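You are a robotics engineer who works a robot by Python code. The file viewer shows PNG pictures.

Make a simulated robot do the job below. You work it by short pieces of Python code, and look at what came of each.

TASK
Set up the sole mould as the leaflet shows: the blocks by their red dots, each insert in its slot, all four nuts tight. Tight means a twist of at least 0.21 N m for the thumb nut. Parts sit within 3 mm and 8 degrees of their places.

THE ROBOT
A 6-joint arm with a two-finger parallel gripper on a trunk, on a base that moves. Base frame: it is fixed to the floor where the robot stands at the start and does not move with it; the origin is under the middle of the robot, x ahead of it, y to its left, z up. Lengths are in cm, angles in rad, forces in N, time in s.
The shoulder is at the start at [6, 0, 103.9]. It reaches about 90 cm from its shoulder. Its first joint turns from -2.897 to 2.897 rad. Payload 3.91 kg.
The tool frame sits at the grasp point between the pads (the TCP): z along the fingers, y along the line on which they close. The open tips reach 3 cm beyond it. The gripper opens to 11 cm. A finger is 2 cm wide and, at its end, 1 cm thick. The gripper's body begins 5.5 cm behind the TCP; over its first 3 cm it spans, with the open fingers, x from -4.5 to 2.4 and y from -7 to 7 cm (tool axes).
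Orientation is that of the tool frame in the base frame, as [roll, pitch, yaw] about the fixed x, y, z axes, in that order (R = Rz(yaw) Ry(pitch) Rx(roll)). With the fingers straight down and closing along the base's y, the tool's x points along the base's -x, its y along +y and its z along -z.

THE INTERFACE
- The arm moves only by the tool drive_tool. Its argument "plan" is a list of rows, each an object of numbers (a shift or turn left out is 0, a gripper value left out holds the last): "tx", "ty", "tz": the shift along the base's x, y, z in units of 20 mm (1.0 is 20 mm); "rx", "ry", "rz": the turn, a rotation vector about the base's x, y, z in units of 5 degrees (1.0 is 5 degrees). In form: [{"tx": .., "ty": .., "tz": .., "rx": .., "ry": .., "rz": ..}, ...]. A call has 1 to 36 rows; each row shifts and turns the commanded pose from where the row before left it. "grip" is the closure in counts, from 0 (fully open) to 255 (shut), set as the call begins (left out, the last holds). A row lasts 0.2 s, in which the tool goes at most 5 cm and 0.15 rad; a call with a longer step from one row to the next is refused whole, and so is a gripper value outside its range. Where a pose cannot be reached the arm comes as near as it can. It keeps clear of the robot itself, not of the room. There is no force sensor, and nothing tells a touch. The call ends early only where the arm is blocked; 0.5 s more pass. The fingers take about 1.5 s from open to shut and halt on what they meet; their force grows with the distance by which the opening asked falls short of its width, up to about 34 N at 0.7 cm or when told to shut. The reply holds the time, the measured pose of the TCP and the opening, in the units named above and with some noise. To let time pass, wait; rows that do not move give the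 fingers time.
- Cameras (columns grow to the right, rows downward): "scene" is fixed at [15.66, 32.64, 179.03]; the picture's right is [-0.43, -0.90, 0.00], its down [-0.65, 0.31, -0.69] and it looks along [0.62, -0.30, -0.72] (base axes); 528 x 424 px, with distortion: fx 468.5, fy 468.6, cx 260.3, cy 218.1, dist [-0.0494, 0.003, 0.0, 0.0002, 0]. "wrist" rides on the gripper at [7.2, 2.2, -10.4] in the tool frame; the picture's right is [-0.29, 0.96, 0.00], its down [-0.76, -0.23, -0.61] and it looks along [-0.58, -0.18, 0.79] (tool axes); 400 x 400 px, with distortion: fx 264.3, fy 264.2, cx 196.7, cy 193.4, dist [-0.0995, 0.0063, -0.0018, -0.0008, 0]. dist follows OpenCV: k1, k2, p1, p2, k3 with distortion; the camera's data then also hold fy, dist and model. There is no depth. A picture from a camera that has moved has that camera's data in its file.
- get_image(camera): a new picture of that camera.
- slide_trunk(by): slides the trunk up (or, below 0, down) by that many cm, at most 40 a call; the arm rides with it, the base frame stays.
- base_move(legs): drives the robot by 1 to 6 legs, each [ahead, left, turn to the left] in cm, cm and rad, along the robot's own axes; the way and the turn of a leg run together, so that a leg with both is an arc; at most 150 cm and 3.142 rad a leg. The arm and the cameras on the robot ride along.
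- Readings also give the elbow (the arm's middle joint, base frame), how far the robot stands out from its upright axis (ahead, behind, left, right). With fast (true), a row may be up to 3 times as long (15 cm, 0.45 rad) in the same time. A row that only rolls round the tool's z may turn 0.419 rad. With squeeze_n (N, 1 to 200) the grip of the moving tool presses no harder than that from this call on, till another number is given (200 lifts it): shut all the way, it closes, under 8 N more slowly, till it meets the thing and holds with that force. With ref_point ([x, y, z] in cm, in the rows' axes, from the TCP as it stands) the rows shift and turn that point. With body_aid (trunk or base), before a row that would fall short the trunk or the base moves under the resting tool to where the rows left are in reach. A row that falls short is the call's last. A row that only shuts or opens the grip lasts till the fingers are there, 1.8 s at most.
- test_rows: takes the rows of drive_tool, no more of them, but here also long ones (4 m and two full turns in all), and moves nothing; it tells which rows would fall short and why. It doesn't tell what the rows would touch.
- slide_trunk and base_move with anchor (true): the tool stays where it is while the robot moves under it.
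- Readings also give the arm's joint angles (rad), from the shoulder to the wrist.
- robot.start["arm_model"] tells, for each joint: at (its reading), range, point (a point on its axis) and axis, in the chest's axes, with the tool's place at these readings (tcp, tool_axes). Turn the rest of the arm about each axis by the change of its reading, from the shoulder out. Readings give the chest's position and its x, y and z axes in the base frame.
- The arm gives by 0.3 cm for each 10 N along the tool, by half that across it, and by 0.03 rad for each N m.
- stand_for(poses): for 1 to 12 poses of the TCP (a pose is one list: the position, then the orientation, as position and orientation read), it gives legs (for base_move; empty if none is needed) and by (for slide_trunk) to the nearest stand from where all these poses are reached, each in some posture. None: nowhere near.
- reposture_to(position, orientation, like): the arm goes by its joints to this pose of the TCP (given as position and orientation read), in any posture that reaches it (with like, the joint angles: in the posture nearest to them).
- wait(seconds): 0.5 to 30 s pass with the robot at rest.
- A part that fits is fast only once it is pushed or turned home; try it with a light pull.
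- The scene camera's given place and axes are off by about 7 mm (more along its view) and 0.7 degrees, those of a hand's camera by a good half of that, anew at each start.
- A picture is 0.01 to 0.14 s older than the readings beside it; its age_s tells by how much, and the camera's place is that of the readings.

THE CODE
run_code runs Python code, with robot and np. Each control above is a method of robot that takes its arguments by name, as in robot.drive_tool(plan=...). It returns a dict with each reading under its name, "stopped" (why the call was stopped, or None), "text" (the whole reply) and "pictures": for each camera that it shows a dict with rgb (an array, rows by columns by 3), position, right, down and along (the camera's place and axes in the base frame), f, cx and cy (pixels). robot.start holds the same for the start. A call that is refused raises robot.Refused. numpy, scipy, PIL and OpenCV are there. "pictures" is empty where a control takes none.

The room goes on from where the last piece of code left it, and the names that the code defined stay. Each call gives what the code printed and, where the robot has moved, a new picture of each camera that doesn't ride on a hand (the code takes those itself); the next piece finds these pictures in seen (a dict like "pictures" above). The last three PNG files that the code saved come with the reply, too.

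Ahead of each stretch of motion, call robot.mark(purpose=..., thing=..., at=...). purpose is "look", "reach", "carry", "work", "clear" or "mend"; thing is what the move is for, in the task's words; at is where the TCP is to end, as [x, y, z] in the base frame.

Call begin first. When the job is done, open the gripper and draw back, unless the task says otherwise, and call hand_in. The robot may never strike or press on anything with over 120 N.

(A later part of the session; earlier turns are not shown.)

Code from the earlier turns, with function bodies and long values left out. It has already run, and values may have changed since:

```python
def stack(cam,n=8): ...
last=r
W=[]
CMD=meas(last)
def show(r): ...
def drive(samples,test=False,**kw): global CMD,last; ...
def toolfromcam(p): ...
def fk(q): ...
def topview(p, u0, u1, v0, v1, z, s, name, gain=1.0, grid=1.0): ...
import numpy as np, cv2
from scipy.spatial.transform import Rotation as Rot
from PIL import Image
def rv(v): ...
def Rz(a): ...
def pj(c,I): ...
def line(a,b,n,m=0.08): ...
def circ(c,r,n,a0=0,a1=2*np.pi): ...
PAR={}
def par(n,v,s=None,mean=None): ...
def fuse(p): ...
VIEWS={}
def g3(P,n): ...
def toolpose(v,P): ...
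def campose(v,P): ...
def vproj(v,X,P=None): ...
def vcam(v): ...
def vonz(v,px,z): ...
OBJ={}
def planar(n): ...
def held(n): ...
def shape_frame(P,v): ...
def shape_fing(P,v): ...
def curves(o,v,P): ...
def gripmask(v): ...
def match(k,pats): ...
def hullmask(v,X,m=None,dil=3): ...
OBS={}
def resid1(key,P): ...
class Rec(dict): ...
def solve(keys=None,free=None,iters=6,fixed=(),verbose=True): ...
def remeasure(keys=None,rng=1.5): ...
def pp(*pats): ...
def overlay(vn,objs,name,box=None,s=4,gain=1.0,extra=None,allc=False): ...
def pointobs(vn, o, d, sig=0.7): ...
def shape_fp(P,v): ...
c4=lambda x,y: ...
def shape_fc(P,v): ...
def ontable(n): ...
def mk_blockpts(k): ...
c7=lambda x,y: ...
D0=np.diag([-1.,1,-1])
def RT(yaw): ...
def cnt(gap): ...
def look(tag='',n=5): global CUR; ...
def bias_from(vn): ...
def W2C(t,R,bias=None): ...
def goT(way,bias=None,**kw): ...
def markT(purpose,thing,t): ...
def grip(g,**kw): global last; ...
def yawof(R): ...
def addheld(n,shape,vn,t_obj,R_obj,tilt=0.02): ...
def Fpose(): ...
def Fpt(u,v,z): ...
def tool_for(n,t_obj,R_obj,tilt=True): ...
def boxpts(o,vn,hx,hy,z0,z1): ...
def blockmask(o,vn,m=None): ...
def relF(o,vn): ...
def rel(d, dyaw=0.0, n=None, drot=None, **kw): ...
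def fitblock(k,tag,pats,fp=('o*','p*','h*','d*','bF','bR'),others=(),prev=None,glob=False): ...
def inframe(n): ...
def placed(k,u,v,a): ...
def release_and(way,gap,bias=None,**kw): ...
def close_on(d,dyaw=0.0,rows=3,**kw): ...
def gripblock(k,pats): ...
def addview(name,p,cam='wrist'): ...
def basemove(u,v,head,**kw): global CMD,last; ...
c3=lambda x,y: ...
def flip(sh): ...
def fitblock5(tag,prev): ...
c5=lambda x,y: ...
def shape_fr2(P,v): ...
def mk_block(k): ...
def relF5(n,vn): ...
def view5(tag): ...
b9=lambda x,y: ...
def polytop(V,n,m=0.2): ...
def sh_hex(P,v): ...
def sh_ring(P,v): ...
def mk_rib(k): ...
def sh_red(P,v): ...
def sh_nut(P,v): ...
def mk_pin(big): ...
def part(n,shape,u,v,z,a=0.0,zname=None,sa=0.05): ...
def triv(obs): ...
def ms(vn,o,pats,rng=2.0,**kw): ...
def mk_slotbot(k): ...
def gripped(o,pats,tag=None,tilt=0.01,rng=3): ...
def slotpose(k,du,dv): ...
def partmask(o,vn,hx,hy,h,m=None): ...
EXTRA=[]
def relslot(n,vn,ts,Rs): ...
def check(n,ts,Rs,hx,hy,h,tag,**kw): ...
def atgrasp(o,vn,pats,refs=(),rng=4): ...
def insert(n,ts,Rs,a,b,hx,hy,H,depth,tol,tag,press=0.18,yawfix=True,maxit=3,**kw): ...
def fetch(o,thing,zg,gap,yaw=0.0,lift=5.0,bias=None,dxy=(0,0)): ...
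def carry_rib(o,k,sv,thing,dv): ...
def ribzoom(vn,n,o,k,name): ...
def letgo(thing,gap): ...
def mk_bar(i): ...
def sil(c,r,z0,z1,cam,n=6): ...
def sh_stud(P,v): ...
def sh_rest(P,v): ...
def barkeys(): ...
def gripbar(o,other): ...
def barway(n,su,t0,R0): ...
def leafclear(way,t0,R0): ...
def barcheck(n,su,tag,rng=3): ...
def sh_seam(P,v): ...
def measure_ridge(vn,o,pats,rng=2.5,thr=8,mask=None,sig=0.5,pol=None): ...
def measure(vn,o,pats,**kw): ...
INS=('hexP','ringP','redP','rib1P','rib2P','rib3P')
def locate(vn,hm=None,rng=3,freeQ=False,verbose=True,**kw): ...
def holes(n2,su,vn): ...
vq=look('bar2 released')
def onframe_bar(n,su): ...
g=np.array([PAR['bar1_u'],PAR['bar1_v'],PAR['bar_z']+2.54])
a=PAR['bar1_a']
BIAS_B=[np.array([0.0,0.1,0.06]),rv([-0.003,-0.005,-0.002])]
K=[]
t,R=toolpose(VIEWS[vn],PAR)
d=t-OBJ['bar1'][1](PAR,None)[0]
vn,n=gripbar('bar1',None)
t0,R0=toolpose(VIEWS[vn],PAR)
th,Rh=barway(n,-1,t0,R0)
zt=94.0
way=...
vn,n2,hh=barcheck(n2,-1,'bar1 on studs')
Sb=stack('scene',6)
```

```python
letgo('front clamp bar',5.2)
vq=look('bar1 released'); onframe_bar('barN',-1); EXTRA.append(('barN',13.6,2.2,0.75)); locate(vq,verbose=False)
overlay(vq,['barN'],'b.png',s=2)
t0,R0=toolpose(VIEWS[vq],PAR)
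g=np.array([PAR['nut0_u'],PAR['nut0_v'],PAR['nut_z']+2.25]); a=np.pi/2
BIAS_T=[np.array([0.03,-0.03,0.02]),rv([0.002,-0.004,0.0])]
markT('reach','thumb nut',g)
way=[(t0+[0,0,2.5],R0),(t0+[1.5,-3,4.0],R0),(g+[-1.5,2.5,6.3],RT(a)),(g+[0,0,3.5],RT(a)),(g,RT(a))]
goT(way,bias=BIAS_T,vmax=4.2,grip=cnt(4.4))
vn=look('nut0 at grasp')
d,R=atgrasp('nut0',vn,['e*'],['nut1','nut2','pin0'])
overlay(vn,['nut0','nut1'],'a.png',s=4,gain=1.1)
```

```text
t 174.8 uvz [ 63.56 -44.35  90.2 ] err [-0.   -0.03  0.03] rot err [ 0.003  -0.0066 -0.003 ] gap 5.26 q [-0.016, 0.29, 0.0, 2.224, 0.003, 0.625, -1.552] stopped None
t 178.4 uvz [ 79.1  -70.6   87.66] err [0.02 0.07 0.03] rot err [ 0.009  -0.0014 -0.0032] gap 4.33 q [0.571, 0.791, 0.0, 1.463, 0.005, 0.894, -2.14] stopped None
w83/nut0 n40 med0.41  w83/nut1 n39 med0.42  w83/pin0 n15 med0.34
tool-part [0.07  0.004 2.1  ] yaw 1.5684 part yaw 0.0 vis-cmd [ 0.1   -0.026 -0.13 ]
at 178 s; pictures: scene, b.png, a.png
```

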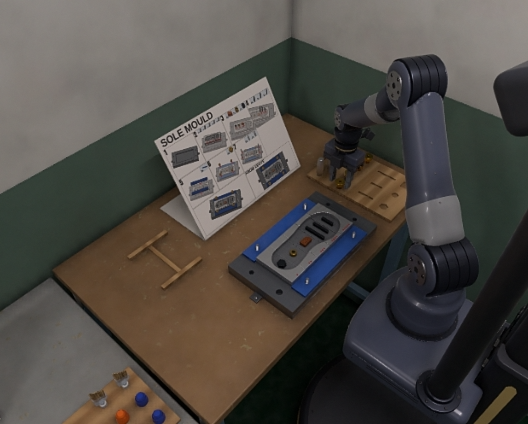

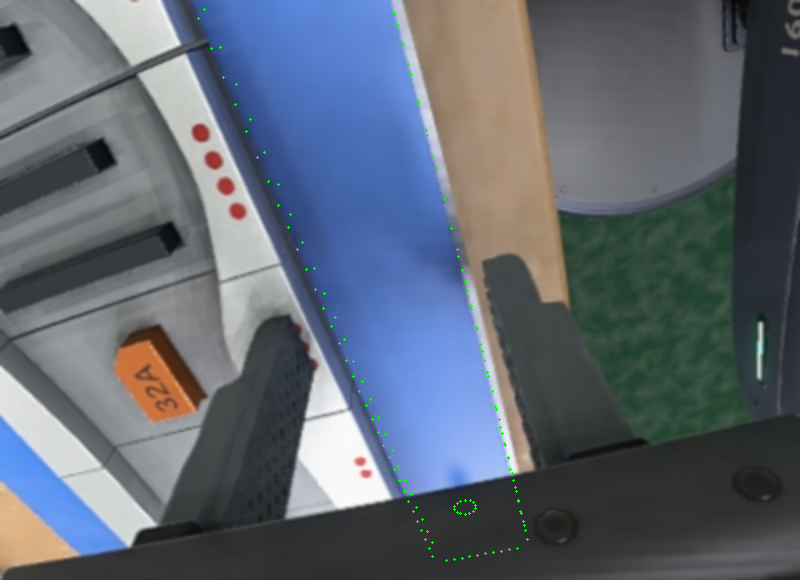

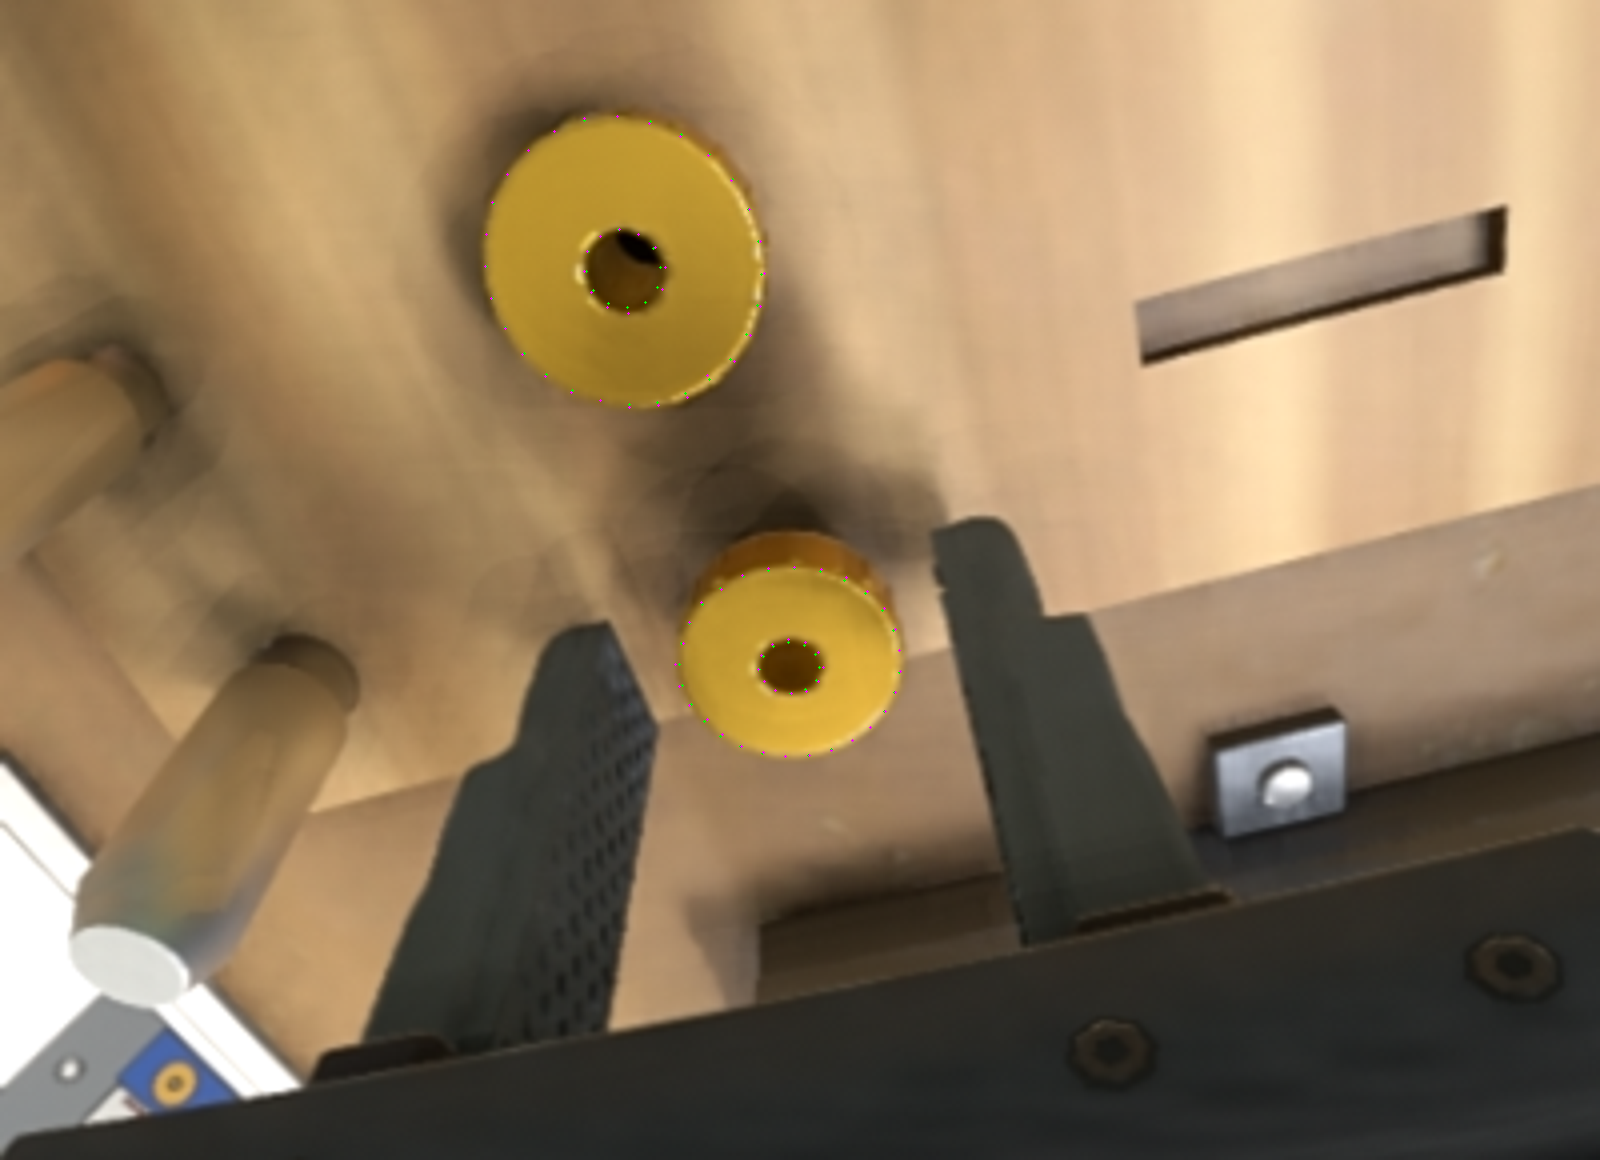

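```python
def mk_nutside(o):
    def sh(P,v):
        t,R=OBJ[o][1](P,v); cam=R.T@(campose(v,P)[0]-t); a0=np.arctan2(cam[1],cam[0]); C={}
        C['hb']=circ((0,0,-P['nuth']),P['nutR'],10,a0-0.9,a0+0.9); C['nb']=circ((0,0,-P['nutH']),P['nutn'],10,a0-1.0,a0+1.0)
        C['ha'],C['hc']=sil((0,0,0),P['nutR'],-0.25,-0.75,cam,3); C['na'],C['nc']=sil((0,0,0),P['nutn'],-2.0,-2.3,cam,3)
        return C
    return sh
for k_,x in dict(nuth=1.0,nutR=1.52,nutH=2.4,nutn=0.85).items(): par(k_,x,0.3)
for i in range(4): OBJ['ns%d'%i]=(mk_nutside('nut%d'%i),OBJ['nut%d'%i][1])
K=[]
ms('w42','nut2',['e*'],rng=3); ms('w55','nut0',['e*'],rng=3)
nk=[k for k in OBS if k[1] in ('nut0','nut1','nut2')]
solve(nk,free=['nut*',vn+'_*'],verbose=False); remeasure(nk,1.2); solve(nk,free=['nut*',vn+'_*']); pp('nut*',vn+'_*')
K=[]
for vv,o in (('w24','ns0'),('w34','ns0'),('w2','ns0'),('w55','ns0'),('w71','ns0')): ms(vv,o,['*'],rng=2.5)
solve(K,free=['nuth','nutR','nutH','nutn'],verbose=False); remeasure(K,1.2); solve(K,free=['nuth','nutR','nutH','nutn']); pp('nuth','nutR','nutH','nutn')
t,R=toolpose(VIEWS[vn],PAR); print(t-OBJ['nut0'][1](PAR,None)[0])
Image.fromarray(np.hstack([overlay('w24',['ns0','nut0'],None,(0,235,50,285),12,1.3),overlay('w34',['ns0','nut0'],None,(42,178,92,228),12,1.0)])).save('a.png')
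```

```text
w34/nut0 n39 med0.33  w34/nut1 n40 med0.33  w27/nut0 n35 med0.24  w27/nut1 n40 med0.27  w27/nut2 n18 med0.22  w2/nut0 n16 med0.39  w2/nut1 n29 med0.26  w24/nut0 n29 med0.32  w83/nut0 n40 med0.16  w83/nut1 n40 med0.19  w55/nut0 n17 med0.16
nutr=1.461(0.0024) nuti=0.4147(0.0027) nut0_u=79.108(0.005) nut0_v=-70.734(0.0054) nut0_a=1.026e-10(0.0001) nut_z=85.425(0.0043) nut1_u=79.337(0.0051) nut1_v=-75.948(0.0048) nut1_a=1.964e-09(0.0001) nut2_u=79.399(0.0097) nut2_v=-81.597(0.0094) nut2_a=1.262e-11(0.0001) nut3_u=79.400(0) nut3_v=-86.700(0) nut3_a=0(0) w83_tx=0.0005367(0.0077) w83_rx=0.001071(0.0015) w83_ty=-0.09854(0.0076) w83_ry=0.0001906(0.0016) w83_tz=-0.09209(0.017) w83_rz=-0.0009159(0.0012) nuth=1(0) nutR=1.52(0) nutH=2.4(0) nutn=0.85(0)
w24/ns0 n29 med0.18  w34/ns0 n28 med0.36  w2/ns0 n13 med0.14  w55/ns0 n27 med0.12  w71/ns0 n32 med0.13
nuth=0.9932(0.0093) nutR=1.508(0.0079) nutH=2.459(0.01) nutn=0.8376(0.0085)
[0.08395679 0.00999533 2.10279053]
at 178 s; pictures: a.png
```

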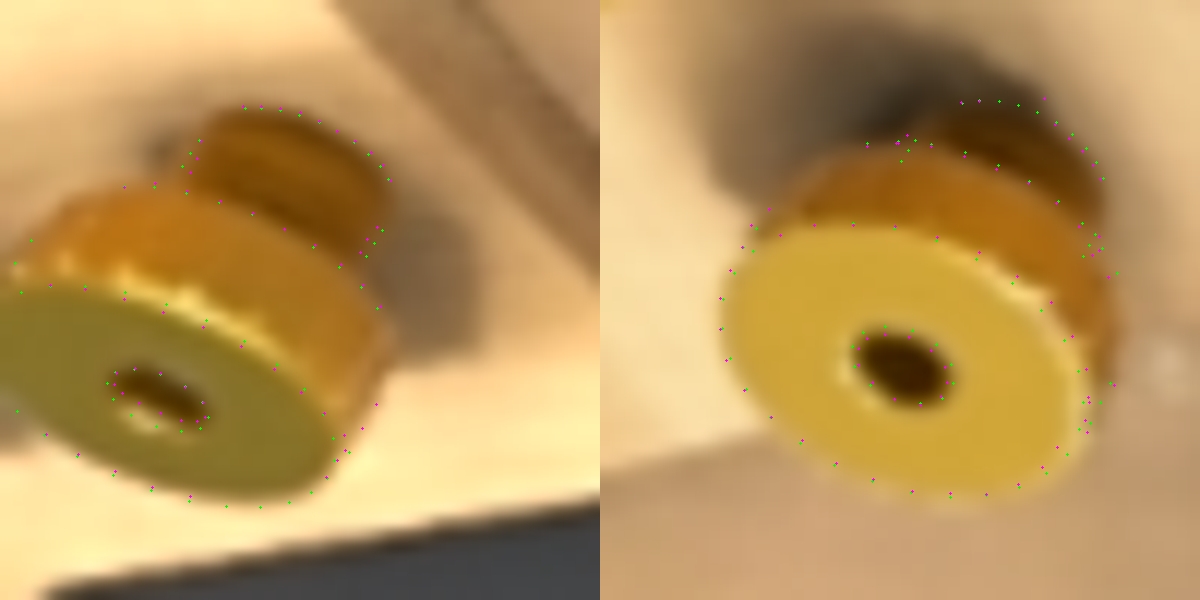

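```python
import inspect
vn=look('nut0 at grasp')
from PIL import Image
Image.fromarray(np.clip(VIEWS[vn]['img'],0,255).astype(np.uint8)).resize((1000,1000),Image.BICUBIC).save('a.png') if 'img' in VIEWS[vn] else print(VIEWS[vn].keys())
```

```text
dict_keys(['name', 'p', 'cam', 'rgb', 'I', 'lin', 'tool', 'gap'])
at 178 s; pictures: none, as the robot has not moved
```

```python
Image.fromarray(np.clip(VIEWS[vn]['rgb'],0,255).astype(np.uint8)).resize((1000,1000),Image.BICUBIC).save('a.png')
p=robot.get_image(camera='scene')['pictures']['scene']
Image.fromarray(p['rgb']).resize((1056,848),Image.BICUBIC).save('b.png')
```

```text
at 178 s; pictures: a.png, b.png
```

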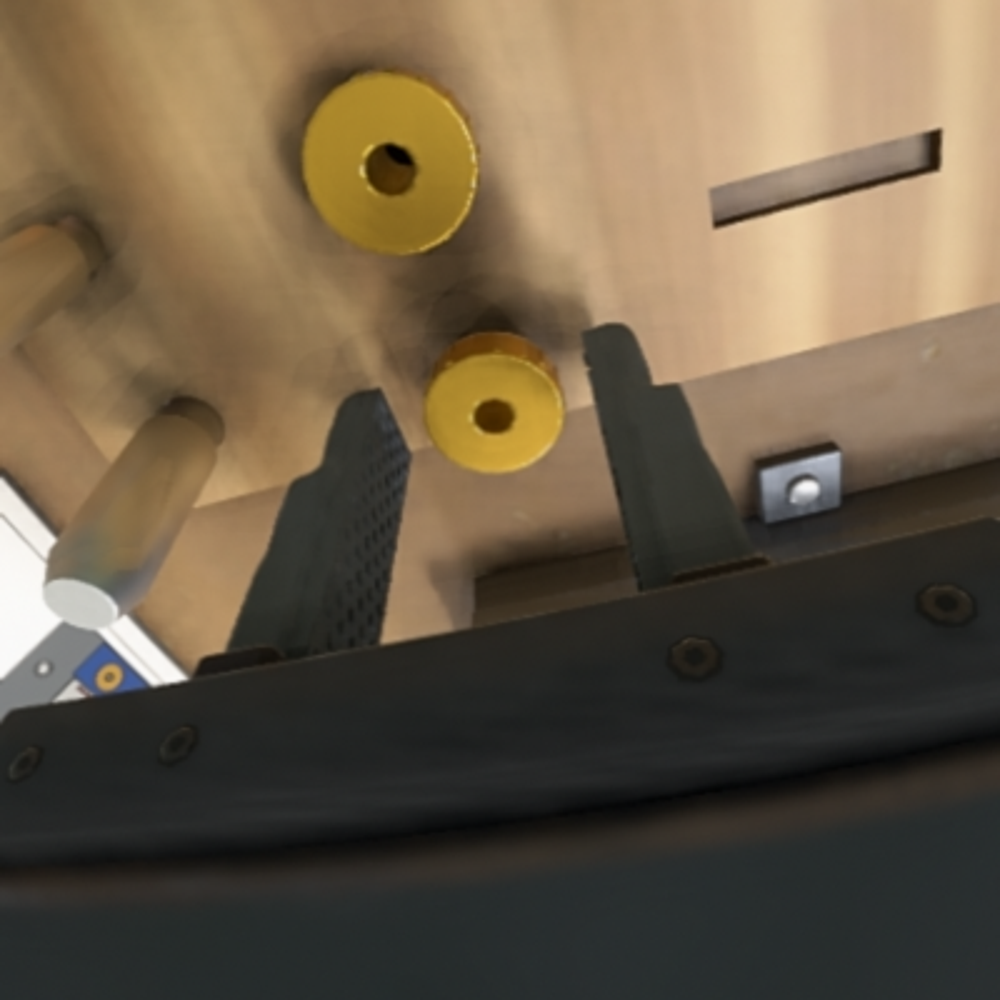

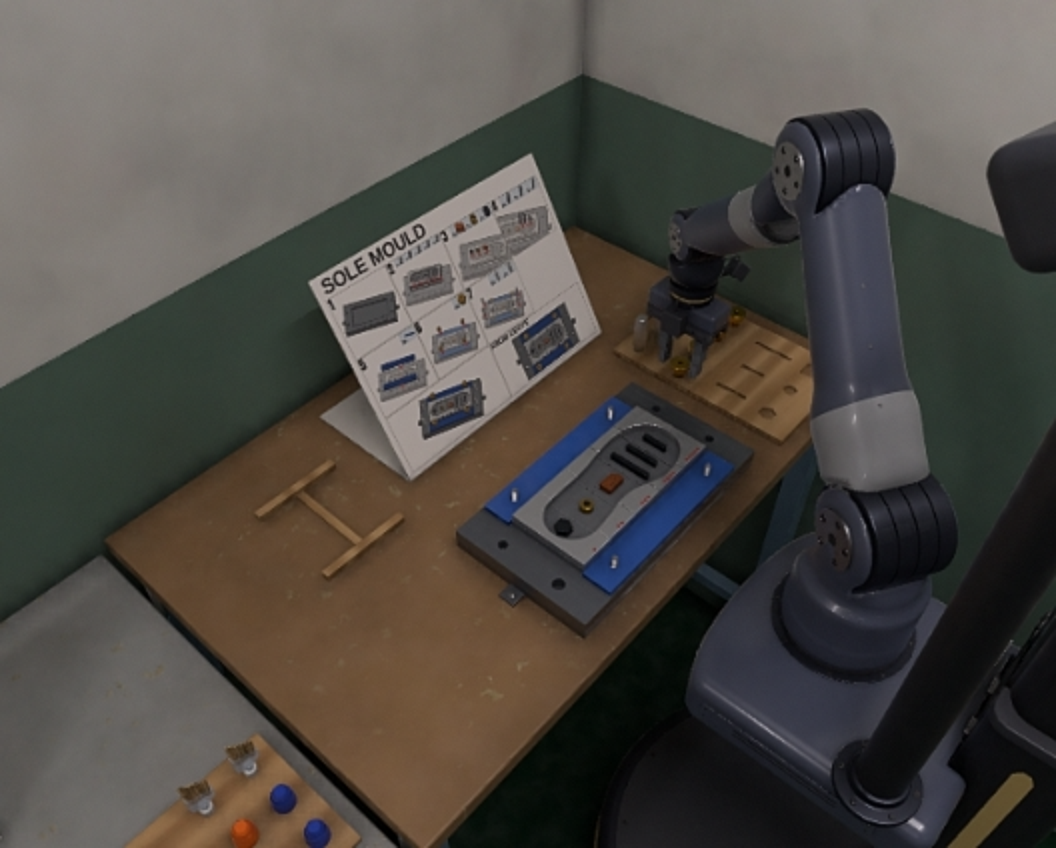

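```python
d,R=atgrasp('nut0',vn,['e*'],refs=('nut1','pin0'))
r=close_on((-0.05,0,0.05),rows=2)
vn,n=gripped('nut0',['e*'])
overlay(vn,[n],'a.png',box=(130,100,270,240),s=6)
print({k:PAR[k] for k in PAR if k.startswith('nut') or k.startswith('Fs')})
```

```text
w84/nut0 n40 med0.25  w84/nut1 n40 med0.24  w84/pin0 n15 med0.42
tool-part [0.072 0.023 2.082] yaw 1.5704 part yaw 0.0 vis-cmd [ 0.093 -0.047 -0.123]
t 179.1 uvz [ 79.02 -70.64  87.66] err [-0.02  0.03 -0.02] rot err [ 0.01   -0.0014  0.0048] gap 2.89 q [0.572, 0.787, 0.0, 1.464, 0.005, 0.895, -2.149] stopped None
w85/Hnut0w85 n26 med0.14
Hnut0w85 in hand [0.036 0.021 2.225] [ 0.0003 -0.0007 -0.0038] off 1.5707963267948966
{'Fsu': np.float64(8.10388919367298), 'Fsv': np.float64(10.034051806510947), 'Fsh': np.float64(2.3954324324282212), 'Fsr': np.float64(0.2953497482668256), 'nutr': np.float64(1.4614438256384898), 'nuti': np.float64(0.4146914393443841), 'nut0_u': np.float64(79.10814461006552), 'nut0_v': np.float64(-70.73380010322587), 'nut0_a': np.float64(1.0260490643246216e-10), 'nut_z': np.float64(85.4246885072645), 'nut1_u': np.float64(79.33691788779257), 'nut1_v': np.float64(-75.94770072249257), 'nut1_a': np.float64(1.964038090269867e-09), 'nut2_u': np.float64(79.3992374848964), 'nut2_v': np.float64(-81.5968452694918), 'nut2_a': np.float64(1.2617506802110989e-11), 'nut3_u': 79.4, 'nut3_v': -86.7, 'nut3_a': 0.0, 'FsR': np.float64(0.394008410982254), 'nuth': np.float64(0.9932038191150985), 'nutR': np.float64(1.5084720428047729), 'nutH': np.float64(2.45931206078157), 'nutn': np.float64(0.837622508145028)}
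at 179 s; pictures: scene, a.png
```

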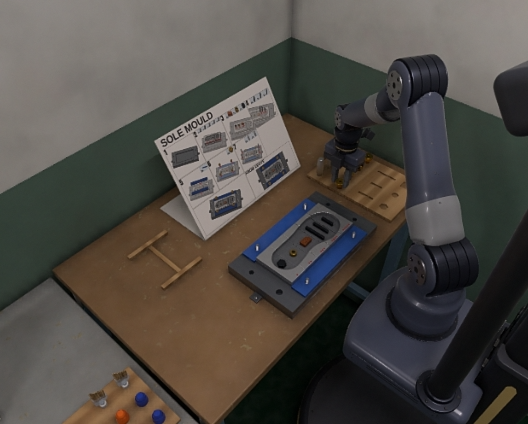

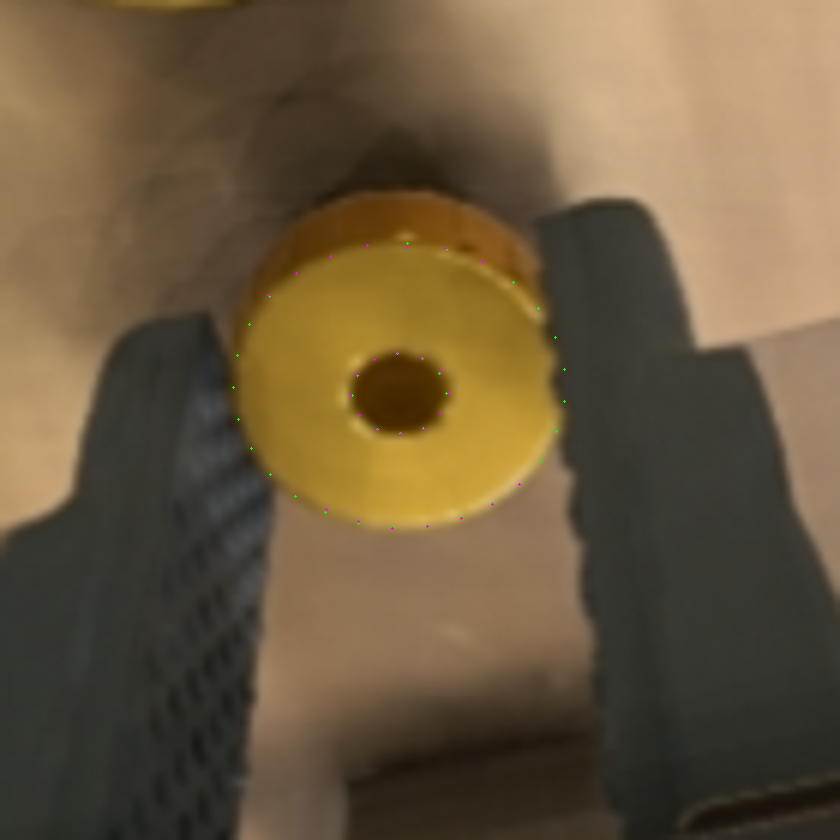

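```python
SH=np.array([38.6,-45.2])
def armdir(p): return np.arctan2(p[1]-SH[1],p[0]-SH[0])
def stud(k):
    su,sv=dict(NL=(-1,1),NR=(-1,-1),FL=(1,1),FR=(1,-1))[k]; return Fpt(su*PAR['Fsu'],sv*PAR['Fsv'],PAR['Fsh'])
NH=2.46
def carry_nut(n,k,test=False,J6=-2.88,hov=0.5):
    s=stud(k); yw=armdir(s)-J6-0.018
    t0,R0=toolpose(VIEWS[CUR],PAR); y0=yawof(R0)
    g=s+[0,0,NH+hov]-RT(yw)@g3(PAR,n+'_t')
    d=g[:2]-t0[:2]; L=np.linalg.norm(d); d/=L; zt=g[2]+2.0
    Y=lambda f:RT(y0+(yw-y0)*f)
    way=[(t0+[0,0,2.0],R0),(np.r_[t0[:2]+1.5*d,zt-1.2],Y(0.12)),(np.r_[t0[:2]+5*d,zt],Y(0.3)),(np.r_[t0[:2]+(L/2+1.5)*d,zt],Y(0.65)),(np.r_[g[:2]-2*d,zt-0.4],Y(1)),(g+[0,0,0.7],Y(1)),(g,Y(1))]
    if not test: markT('carry','thumb nut',g-[0,0,hov+0.3])
    return goT(way,test=test,vmax=4.0)
carry_nut(n,'FR',test=True)
carry_nut(n,'FR')
vn=look('nut0 over FR')
Image.fromarray(np.clip(VIEWS[vn]['rgb'],0,255).astype(np.uint8)).resize((1000,1000),Image.BICUBIC).save('a.png')
print(last['text'])
```

```text
11 every row is in reach
t 181.7 uvz [ 79.88 -54.36  92.8 ] err [ 0.12 -0.09  0.16] rot err [ 0.0082  0.0053 -0.0035] gap 2.89 q [0.232, 0.578, 0.0, 1.646, 0.005, 0.929, -2.875] stopped None
time_s: 181.7
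position: [94.74, -18.96, 92.8]
orientation: [-3.141, 0.012, -0.098]
finger_gap: 2.89
joint angles: [0.232, 0.578, 0.0, 1.646, 0.005, 0.929, -2.875]
elbow: [70.3, -23.42, 135.89]
joints allow a turn about the tool's z of: [5.76, 0.0]
trunk travel left (down, up): [-47.9, 11.1]
robot x, y, heading: [47.68, -28.95, 0.407]
stands out: [54.8, 29.6, 29.6, 29.6]
chest position: [47.72, -28.44, 103.91]
chest axes: [[0.9203, 0.3913, -0.0008], [-0.3913, 0.9203, -0.0002], [0.0007, 0.0005, 1.0]]
at 182 s; pictures: scene, a.png
```

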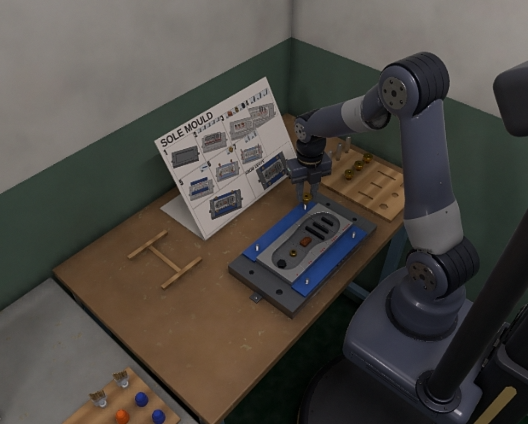

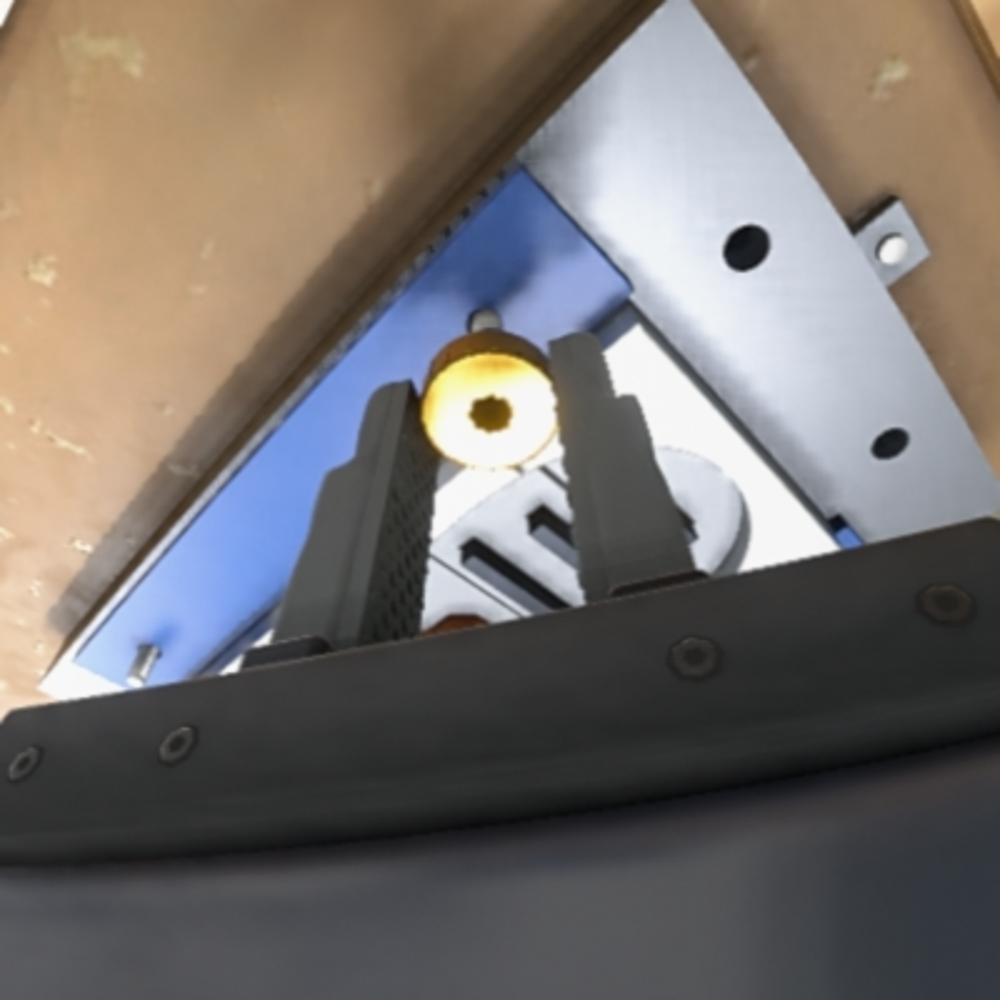

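```python
print(list(curves('barF',VIEWS[vn],PAR)), list(curves('F2',VIEWS[vn],PAR)))
hm=partmask(n,vn,1.5,1.5,1.0)
keys=locate(vn,hm)
s=stud('FR'); tn,Rn=OBJ[n][1](PAR,VIEWS[vn]); print('nut-stud',(tn-s).round(3), bias_from(vn)[0].round(3), Rn[:,2].round(4))
overlay(vn,['F2','barF','ST',n,'Q5','Q4']+list(INS),'a.png',s=3,allc=True)
overlay(vn,['F2','barF','ST',n],'b.png',box=(150,50,280,200),s=7,allc=True)
```

```text
['eL', 'eR', 'eN', 'eF', 'uL', 'uR', 'uN', 'hN', 'hF'] ['oN', 'oF', 'oL', 'oR', 'pN', 'pF', 'pL', 'pR', 'bF', 'bL', 'bR', 'hNL', 'sNL', 'hNR', 'sNR', 'hFL', 'sFL', 'hFR', 'sFR', 'd10', 'd20', 'd21', 'd30', 'd31', 'd32', 'd40', 'd41', 'd42', 'd43', 'd50', 'd51', 'd52', 'd53', 'd54']
w86/F2 n79 med0.10  w86/Q5 n24 med0.27  w86/rib1P n16 med0.69  w86/rib2P n8 med0.18
nut-stud [-0.039 -0.162  3.047] [ 0.028 -0.208  0.137] [ 0.0129 -0.0074  0.9999]
at 182 s; pictures: a.png, b.png
```

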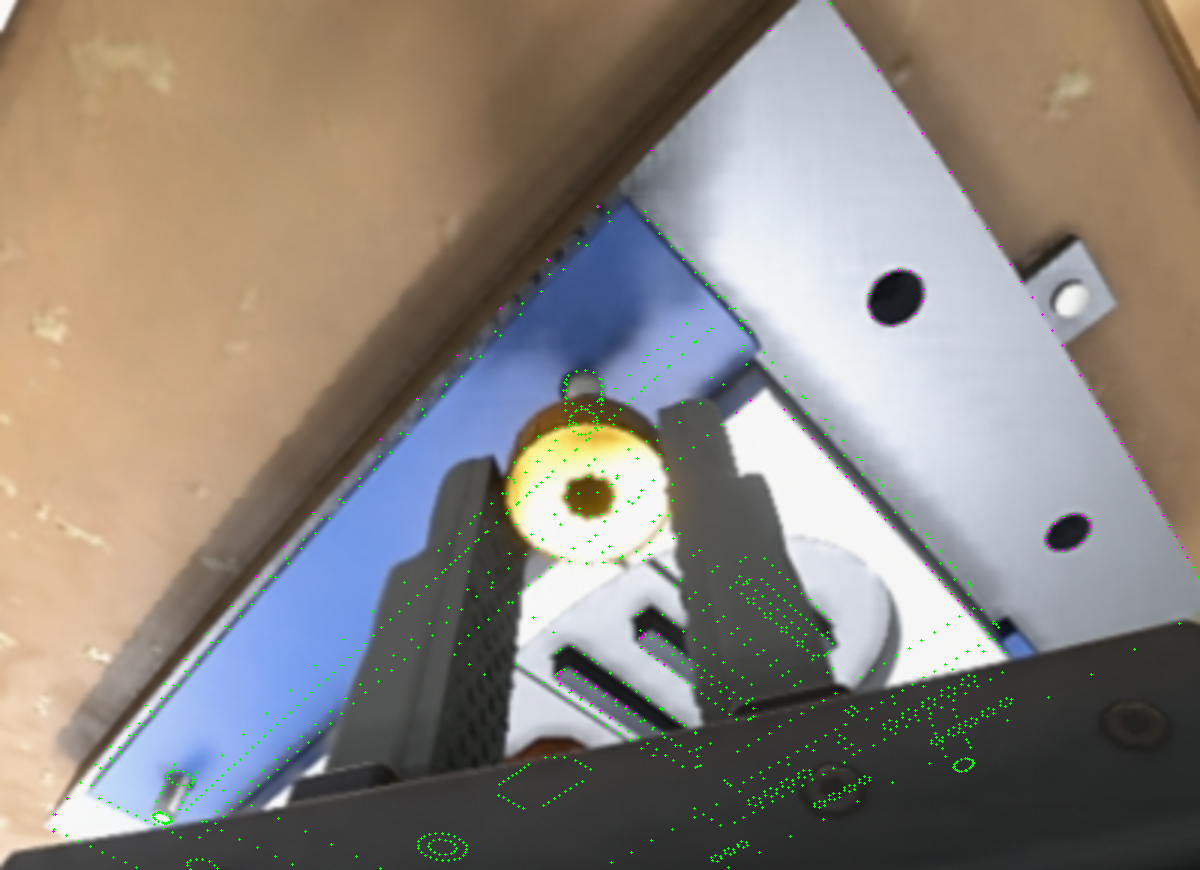

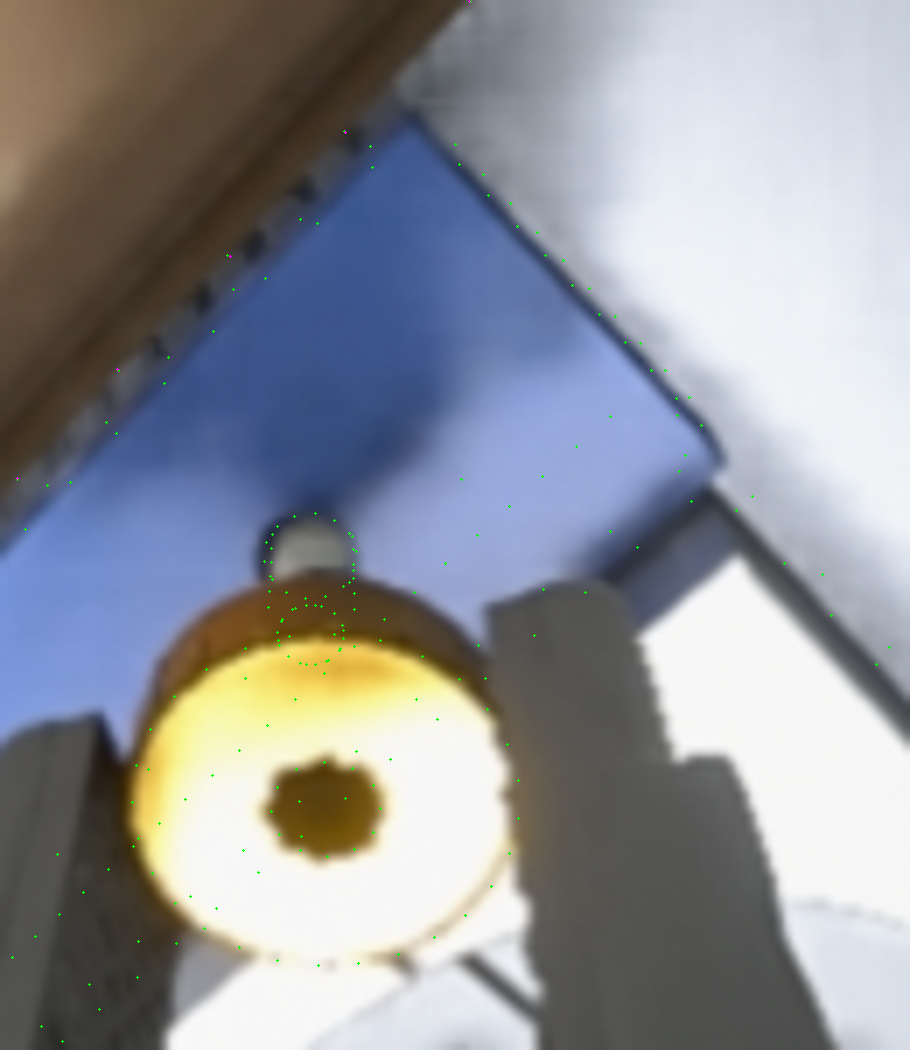

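```python
def locate2(vn,hm,verbose=False):
    keys=locate(vn,hm,verbose=False)
    for b in ('barF','barN'):
        if measure(vn,b,['eL','eR','eN','eF'],rng=1.5,mask=hm,sig=0.7,thr=6): keys.append((vn,b))
        else: OBS.pop((vn,b))
    solve(keys,free=[vn+'_*'],verbose=verbose); return keys
NUTS_ON=[]
def nutcheck(n,k,tag,verbose=False):
    vn=look(tag); hm=partmask(n,vn,1.5,1.5,1.0)
    for o in NUTS_ON: hm=partmask(o,vn,1.5,1.5,2.4,hm)
    keys=locate(vn,hm,verbose=verbose)
    s=stud(k); tn,Rn=OBJ[n][1](PAR,VIEWS[vn]); b=tn-NH*Rn[:,2]-s
    t,R=toolpose(VIEWS[vn],PAR); bb=bias_from(vn)
    print(vn,'nut bottom - stud top',b.round(3),'axis',Rn[:2,2].round(4),'vis-cmd',bb[0].round(3),'yaw err',round(Rot.from_matrix(bb[1]).as_rotvec()[2],4),'J6',last['joint angles'][6],'gap',last['finger_gap'])
    return vn,b,Rn[:,2]
ax=Rn[:,2]; b=tn-NH*ax-s; print(b)
dr=0.7*np.cross(ax,[0,0,1.])
sh=np.cross(dr,[0,0,-(NH+2.22)])
rel([(-b[0]-sh[0],-b[1]-sh[1],-0.45,2)],drot=dr)
vn,b,ax=nutcheck(n,'FR','nut0 mouth',True)
overlay(vn,['F2','ST',n],'b.png',box=(150,50,280,200),s=7,allc=True)
```

```text
[-0.07084871 -0.1434512   0.58696422]
t 182.3 uvz [ 79.64 -54.    92.27] err [-0.15  0.1   0.08] rot err [0.005  0.0098 0.0036] gap 2.89 q [0.223, 0.581, 0.0, 1.656, -0.002, 0.908, -2.871] stopped None
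w87/F2 n76 med0.08  w87/Q5 n24 med0.27  w87/rib1P n14 med0.71  w87/rib2P n8 med0.16  w87/SE n1 med0.04
w87 nut bottom - stud top [-0.09   0.052  0.18 ] axis [ 0.0065 -0.0009] vis-cmd [-0.05 -0.15  0.18] yaw err 0.004 J6 -2.871 gap 2.89
at 182 s; pictures: scene, b.png
```

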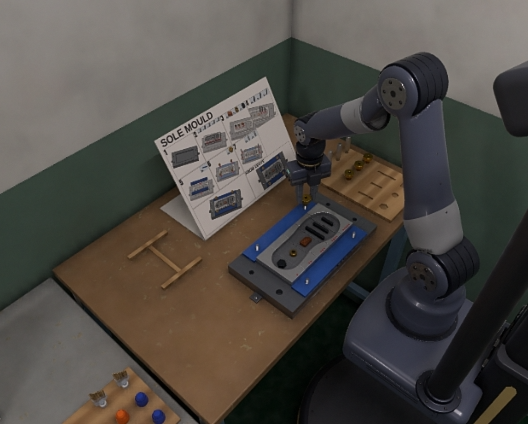

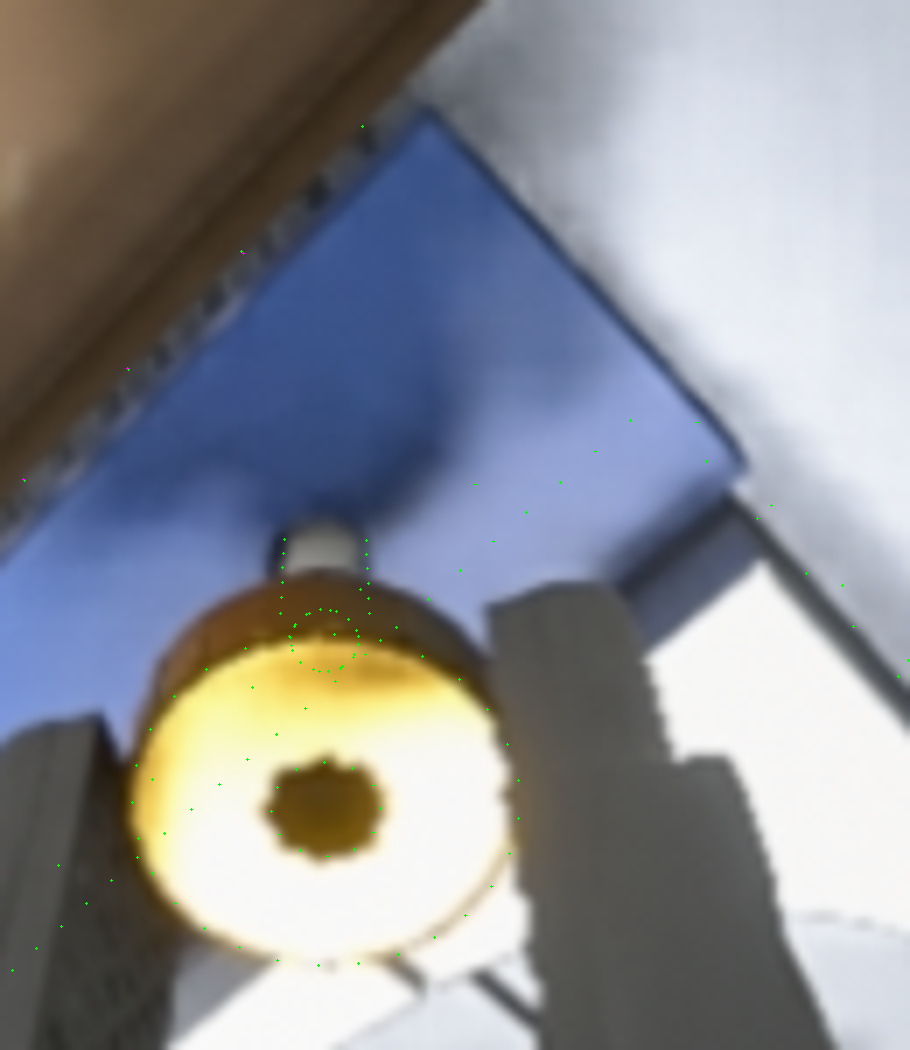

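```python
rel([(0.07,-0.04,-0.15,1),(0,0,-0.55,3)])
vn,b,ax=nutcheck(n,'FR','nut0 on',True)
def inhand(n,vn):
    m='T'+vn; OBJ[m]=(OBJ[n][0],held(m))
    for k in ('tx','ty','tz','rx','ry','rz'): par(m+'_'+k,PAR[n+'_'+k],0.1 if k[0]=='t' else 0.01)
    measure(vn,m,['e*'],rng=1.5); solve([(vn,m)],free=[m+'*'],verbose=False); return g3(PAR,m+'_t').round(3)
print(inhand(n,'w87'),inhand(n,vn))
overlay(vn,['F2','ST',n],'b.png',box=(150,50,280,200),s=7,allc=True)
```

```text
t 183.4 uvz [ 79.81 -54.14  91.59] err [-0.05 -0.    0.1 ] rot err [0.0051 0.012  0.0036] gap 2.89 q [0.223, 0.6, 0.0, 1.655, -0.005, 0.892, -2.869] stopped None
w88/F2 n63 med0.09  w88/Q4 n3 med0.25  w88/Q5 n22 med0.27  w88/rib1P n8 med0.91  w88/rib2P n8 med0.30  w88/SE n5 med0.18
w88 nut bottom - stud top [ 0.041 -0.019 -0.591] axis [0.0092 0.0007] vis-cmd [ 0.023 -0.174  0.109] yaw err 0.0037 J6 -2.869 gap 2.89
[-0.03   0.013  2.277] [-0.025  0.015  2.277]
at 183 s; pictures: scene, b.png
```

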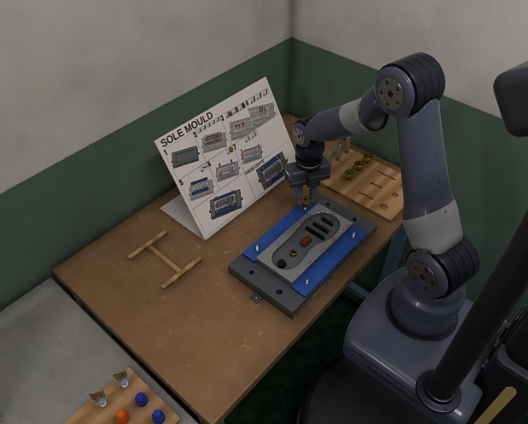

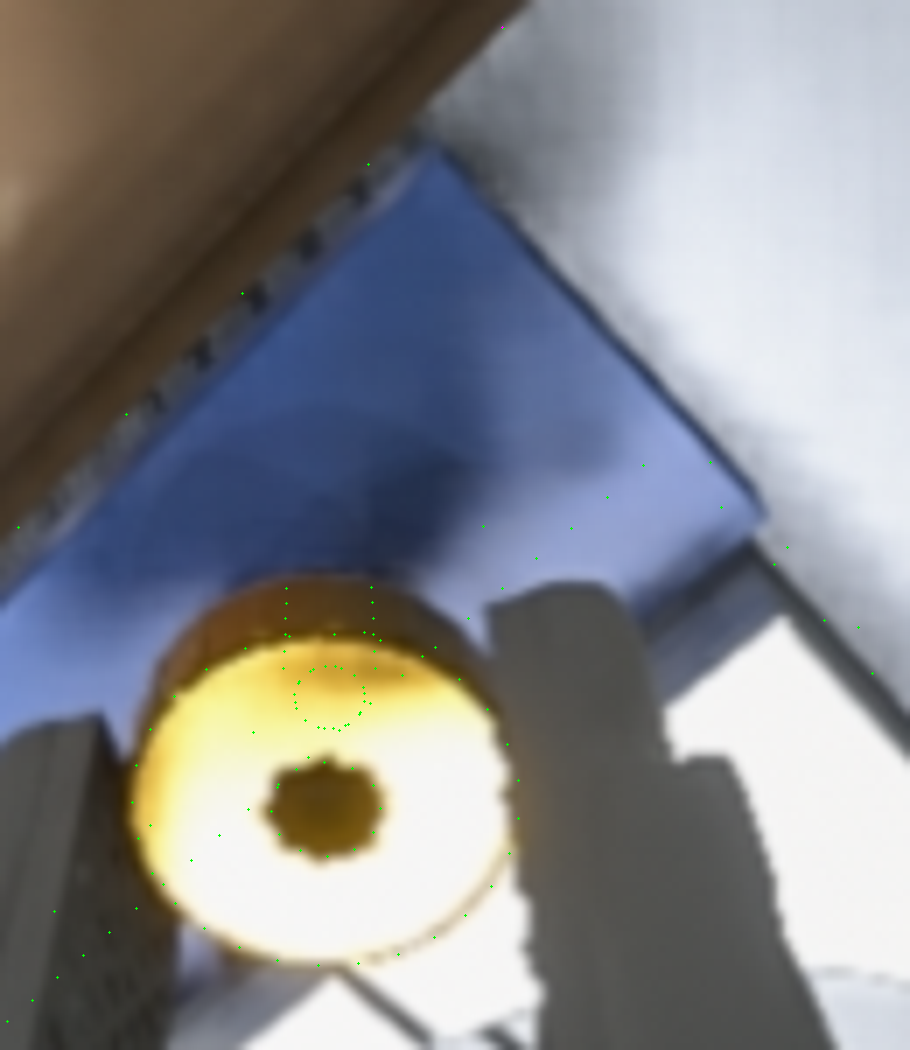

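```python
rel([(0,0,-0.55,3)])
vn,b,ax=nutcheck(n,'FR','nut0 on2',True); print(inhand(n,vn))
```

```text
t 184.4 uvz [ 79.69 -54.09  91.12] err [-0.17  0.05  0.18] rot err [0.0015 0.0117 0.0046] gap 2.89 q [0.223, 0.609, 0.0, 1.66, -0.007, 0.878, -2.868] stopped None
w89/F2 n64 med0.08  w89/Q4 n4 med0.12  w89/Q5 n20 med0.31  w89/rib1P n5 med1.05  w89/rib2P n7 med0.42  w89/SE n6 med0.38
w89 nut bottom - stud top [-0.007 -0.077 -1.057] axis [0.0082 0.0036] vis-cmd [-0.029 -0.218  0.193] yaw err 0.0034 J6 -2.868 gap 2.89
[-0.018  0.023  2.299]
at 184 s; pictures: scene
```

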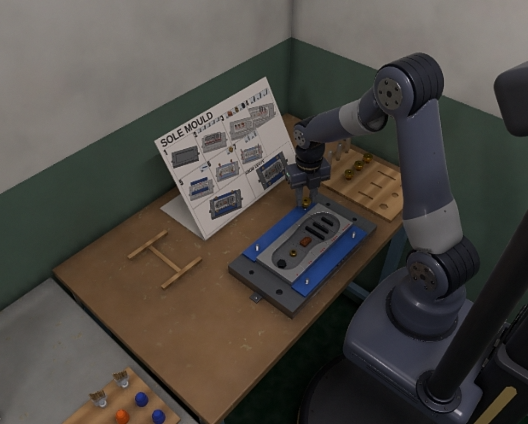

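```python
rel([(0,0,-0.3,2)])
vn,b,ax=nutcheck(n,'FR','nut0 on3',True); print(inhand(n,vn))
```

```text
t 185.0 uvz [ 79.69 -54.09  91.12] err [-0.17  0.05  0.48] rot err [0.0015 0.0117 0.0046] gap 2.89 q [0.223, 0.611, 0.0, 1.658, -0.007, 0.878, -2.868] stopped None
w90/F2 n64 med0.07  w90/Q4 n4 med0.11  w90/Q5 n20 med0.29  w90/rib1P n5 med1.02  w90/rib2P n7 med0.42  w90/SE n6 med0.35
w90 nut bottom - stud top [-0.007 -0.077 -1.056] axis [0.008  0.0038] vis-cmd [-0.03  -0.217  0.494] yaw err 0.0035 J6 -2.868 gap 2.89
[-0.017  0.023  2.299]
at 185 s; pictures: scene
```

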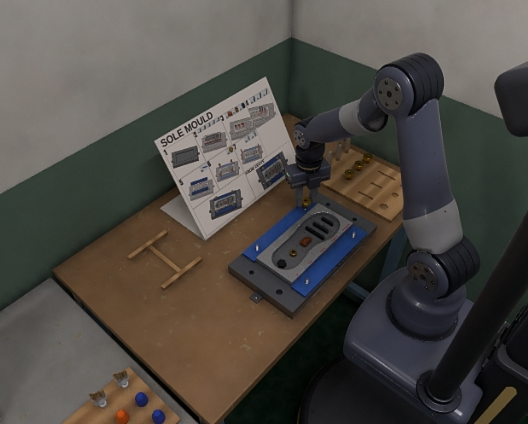

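```python
def roll_rows(ang,step=0.35,dz=0.0,start=None):
    p,R=start or CMD; N=int(np.ceil(abs(ang)/step))+1
    k=np.arange(N); w=np.minimum(1,np.minimum((k+1)/2,(N-k)/2)); f=np.cumsum(w)/w.sum()
    return [(p+np.array([0,0,dz*x]),R@Rz(ang*x)) for x in f]
markT('work','thumb nut',toolpose(VIEWS[CUR],PAR)[0]-[0,0,0.3])
drive(roll_rows(2.1,0.3))
vn,b,ax=nutcheck(n,'FR','nut0 turn1',True); print(inhand(n,vn))
overlay(vn,['F2','ST',n,'Q5'],'a.png',s=3,allc=True)
```

```text
t 187.2 uvz [ 79.74 -54.27  91.11] err [-0.12 -0.13  0.47] rot err [ 0.0008 -0.0057  0.0016] gap 2.89 q [0.223, 0.604, 0.0, 1.67, -0.007, 0.855, -0.766] stopped None
w91/F2 n32 med0.11  w91/Q5 n11 med0.61  w91/rib1P n25 med0.50  w91/rib2P n21 med0.22  w91/rib3P n14 med0.36  w91/SE n20 med0.38
w91 nut bottom - stud top [-0.055 -0.008 -1.047] axis [-0.008   0.0032] vis-cmd [-0.088 -0.185  0.503] yaw err 0.0044 J6 -0.766 gap 2.89
[0.09  0.018 2.193]
at 187 s; pictures: scene, a.png
```

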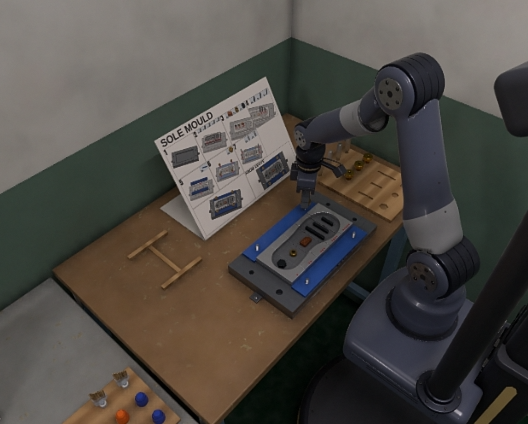

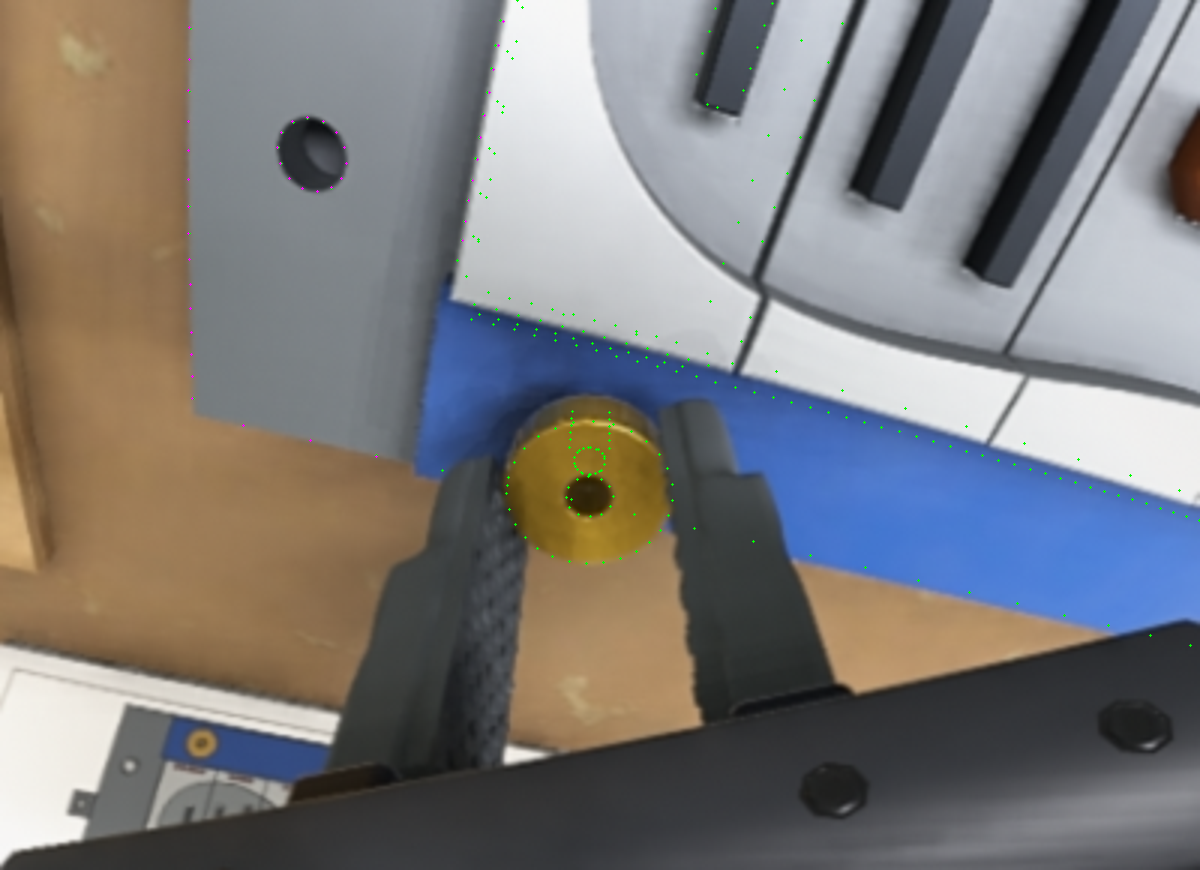

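```python
print([(i,p['tag']) for i,p in enumerate(W)])
import os; print([f for f in os.listdir('.') if f.endswith('.png')])
```

```text
Traceback (most recent call last):
  File "code102", line 1, in <module>
    print([(i,p['tag']) for i,p in enumerate(W)])
              ~^^^^^^^
KeyError: 'tag'
at 187 s; pictures: none, as the robot has not moved
```

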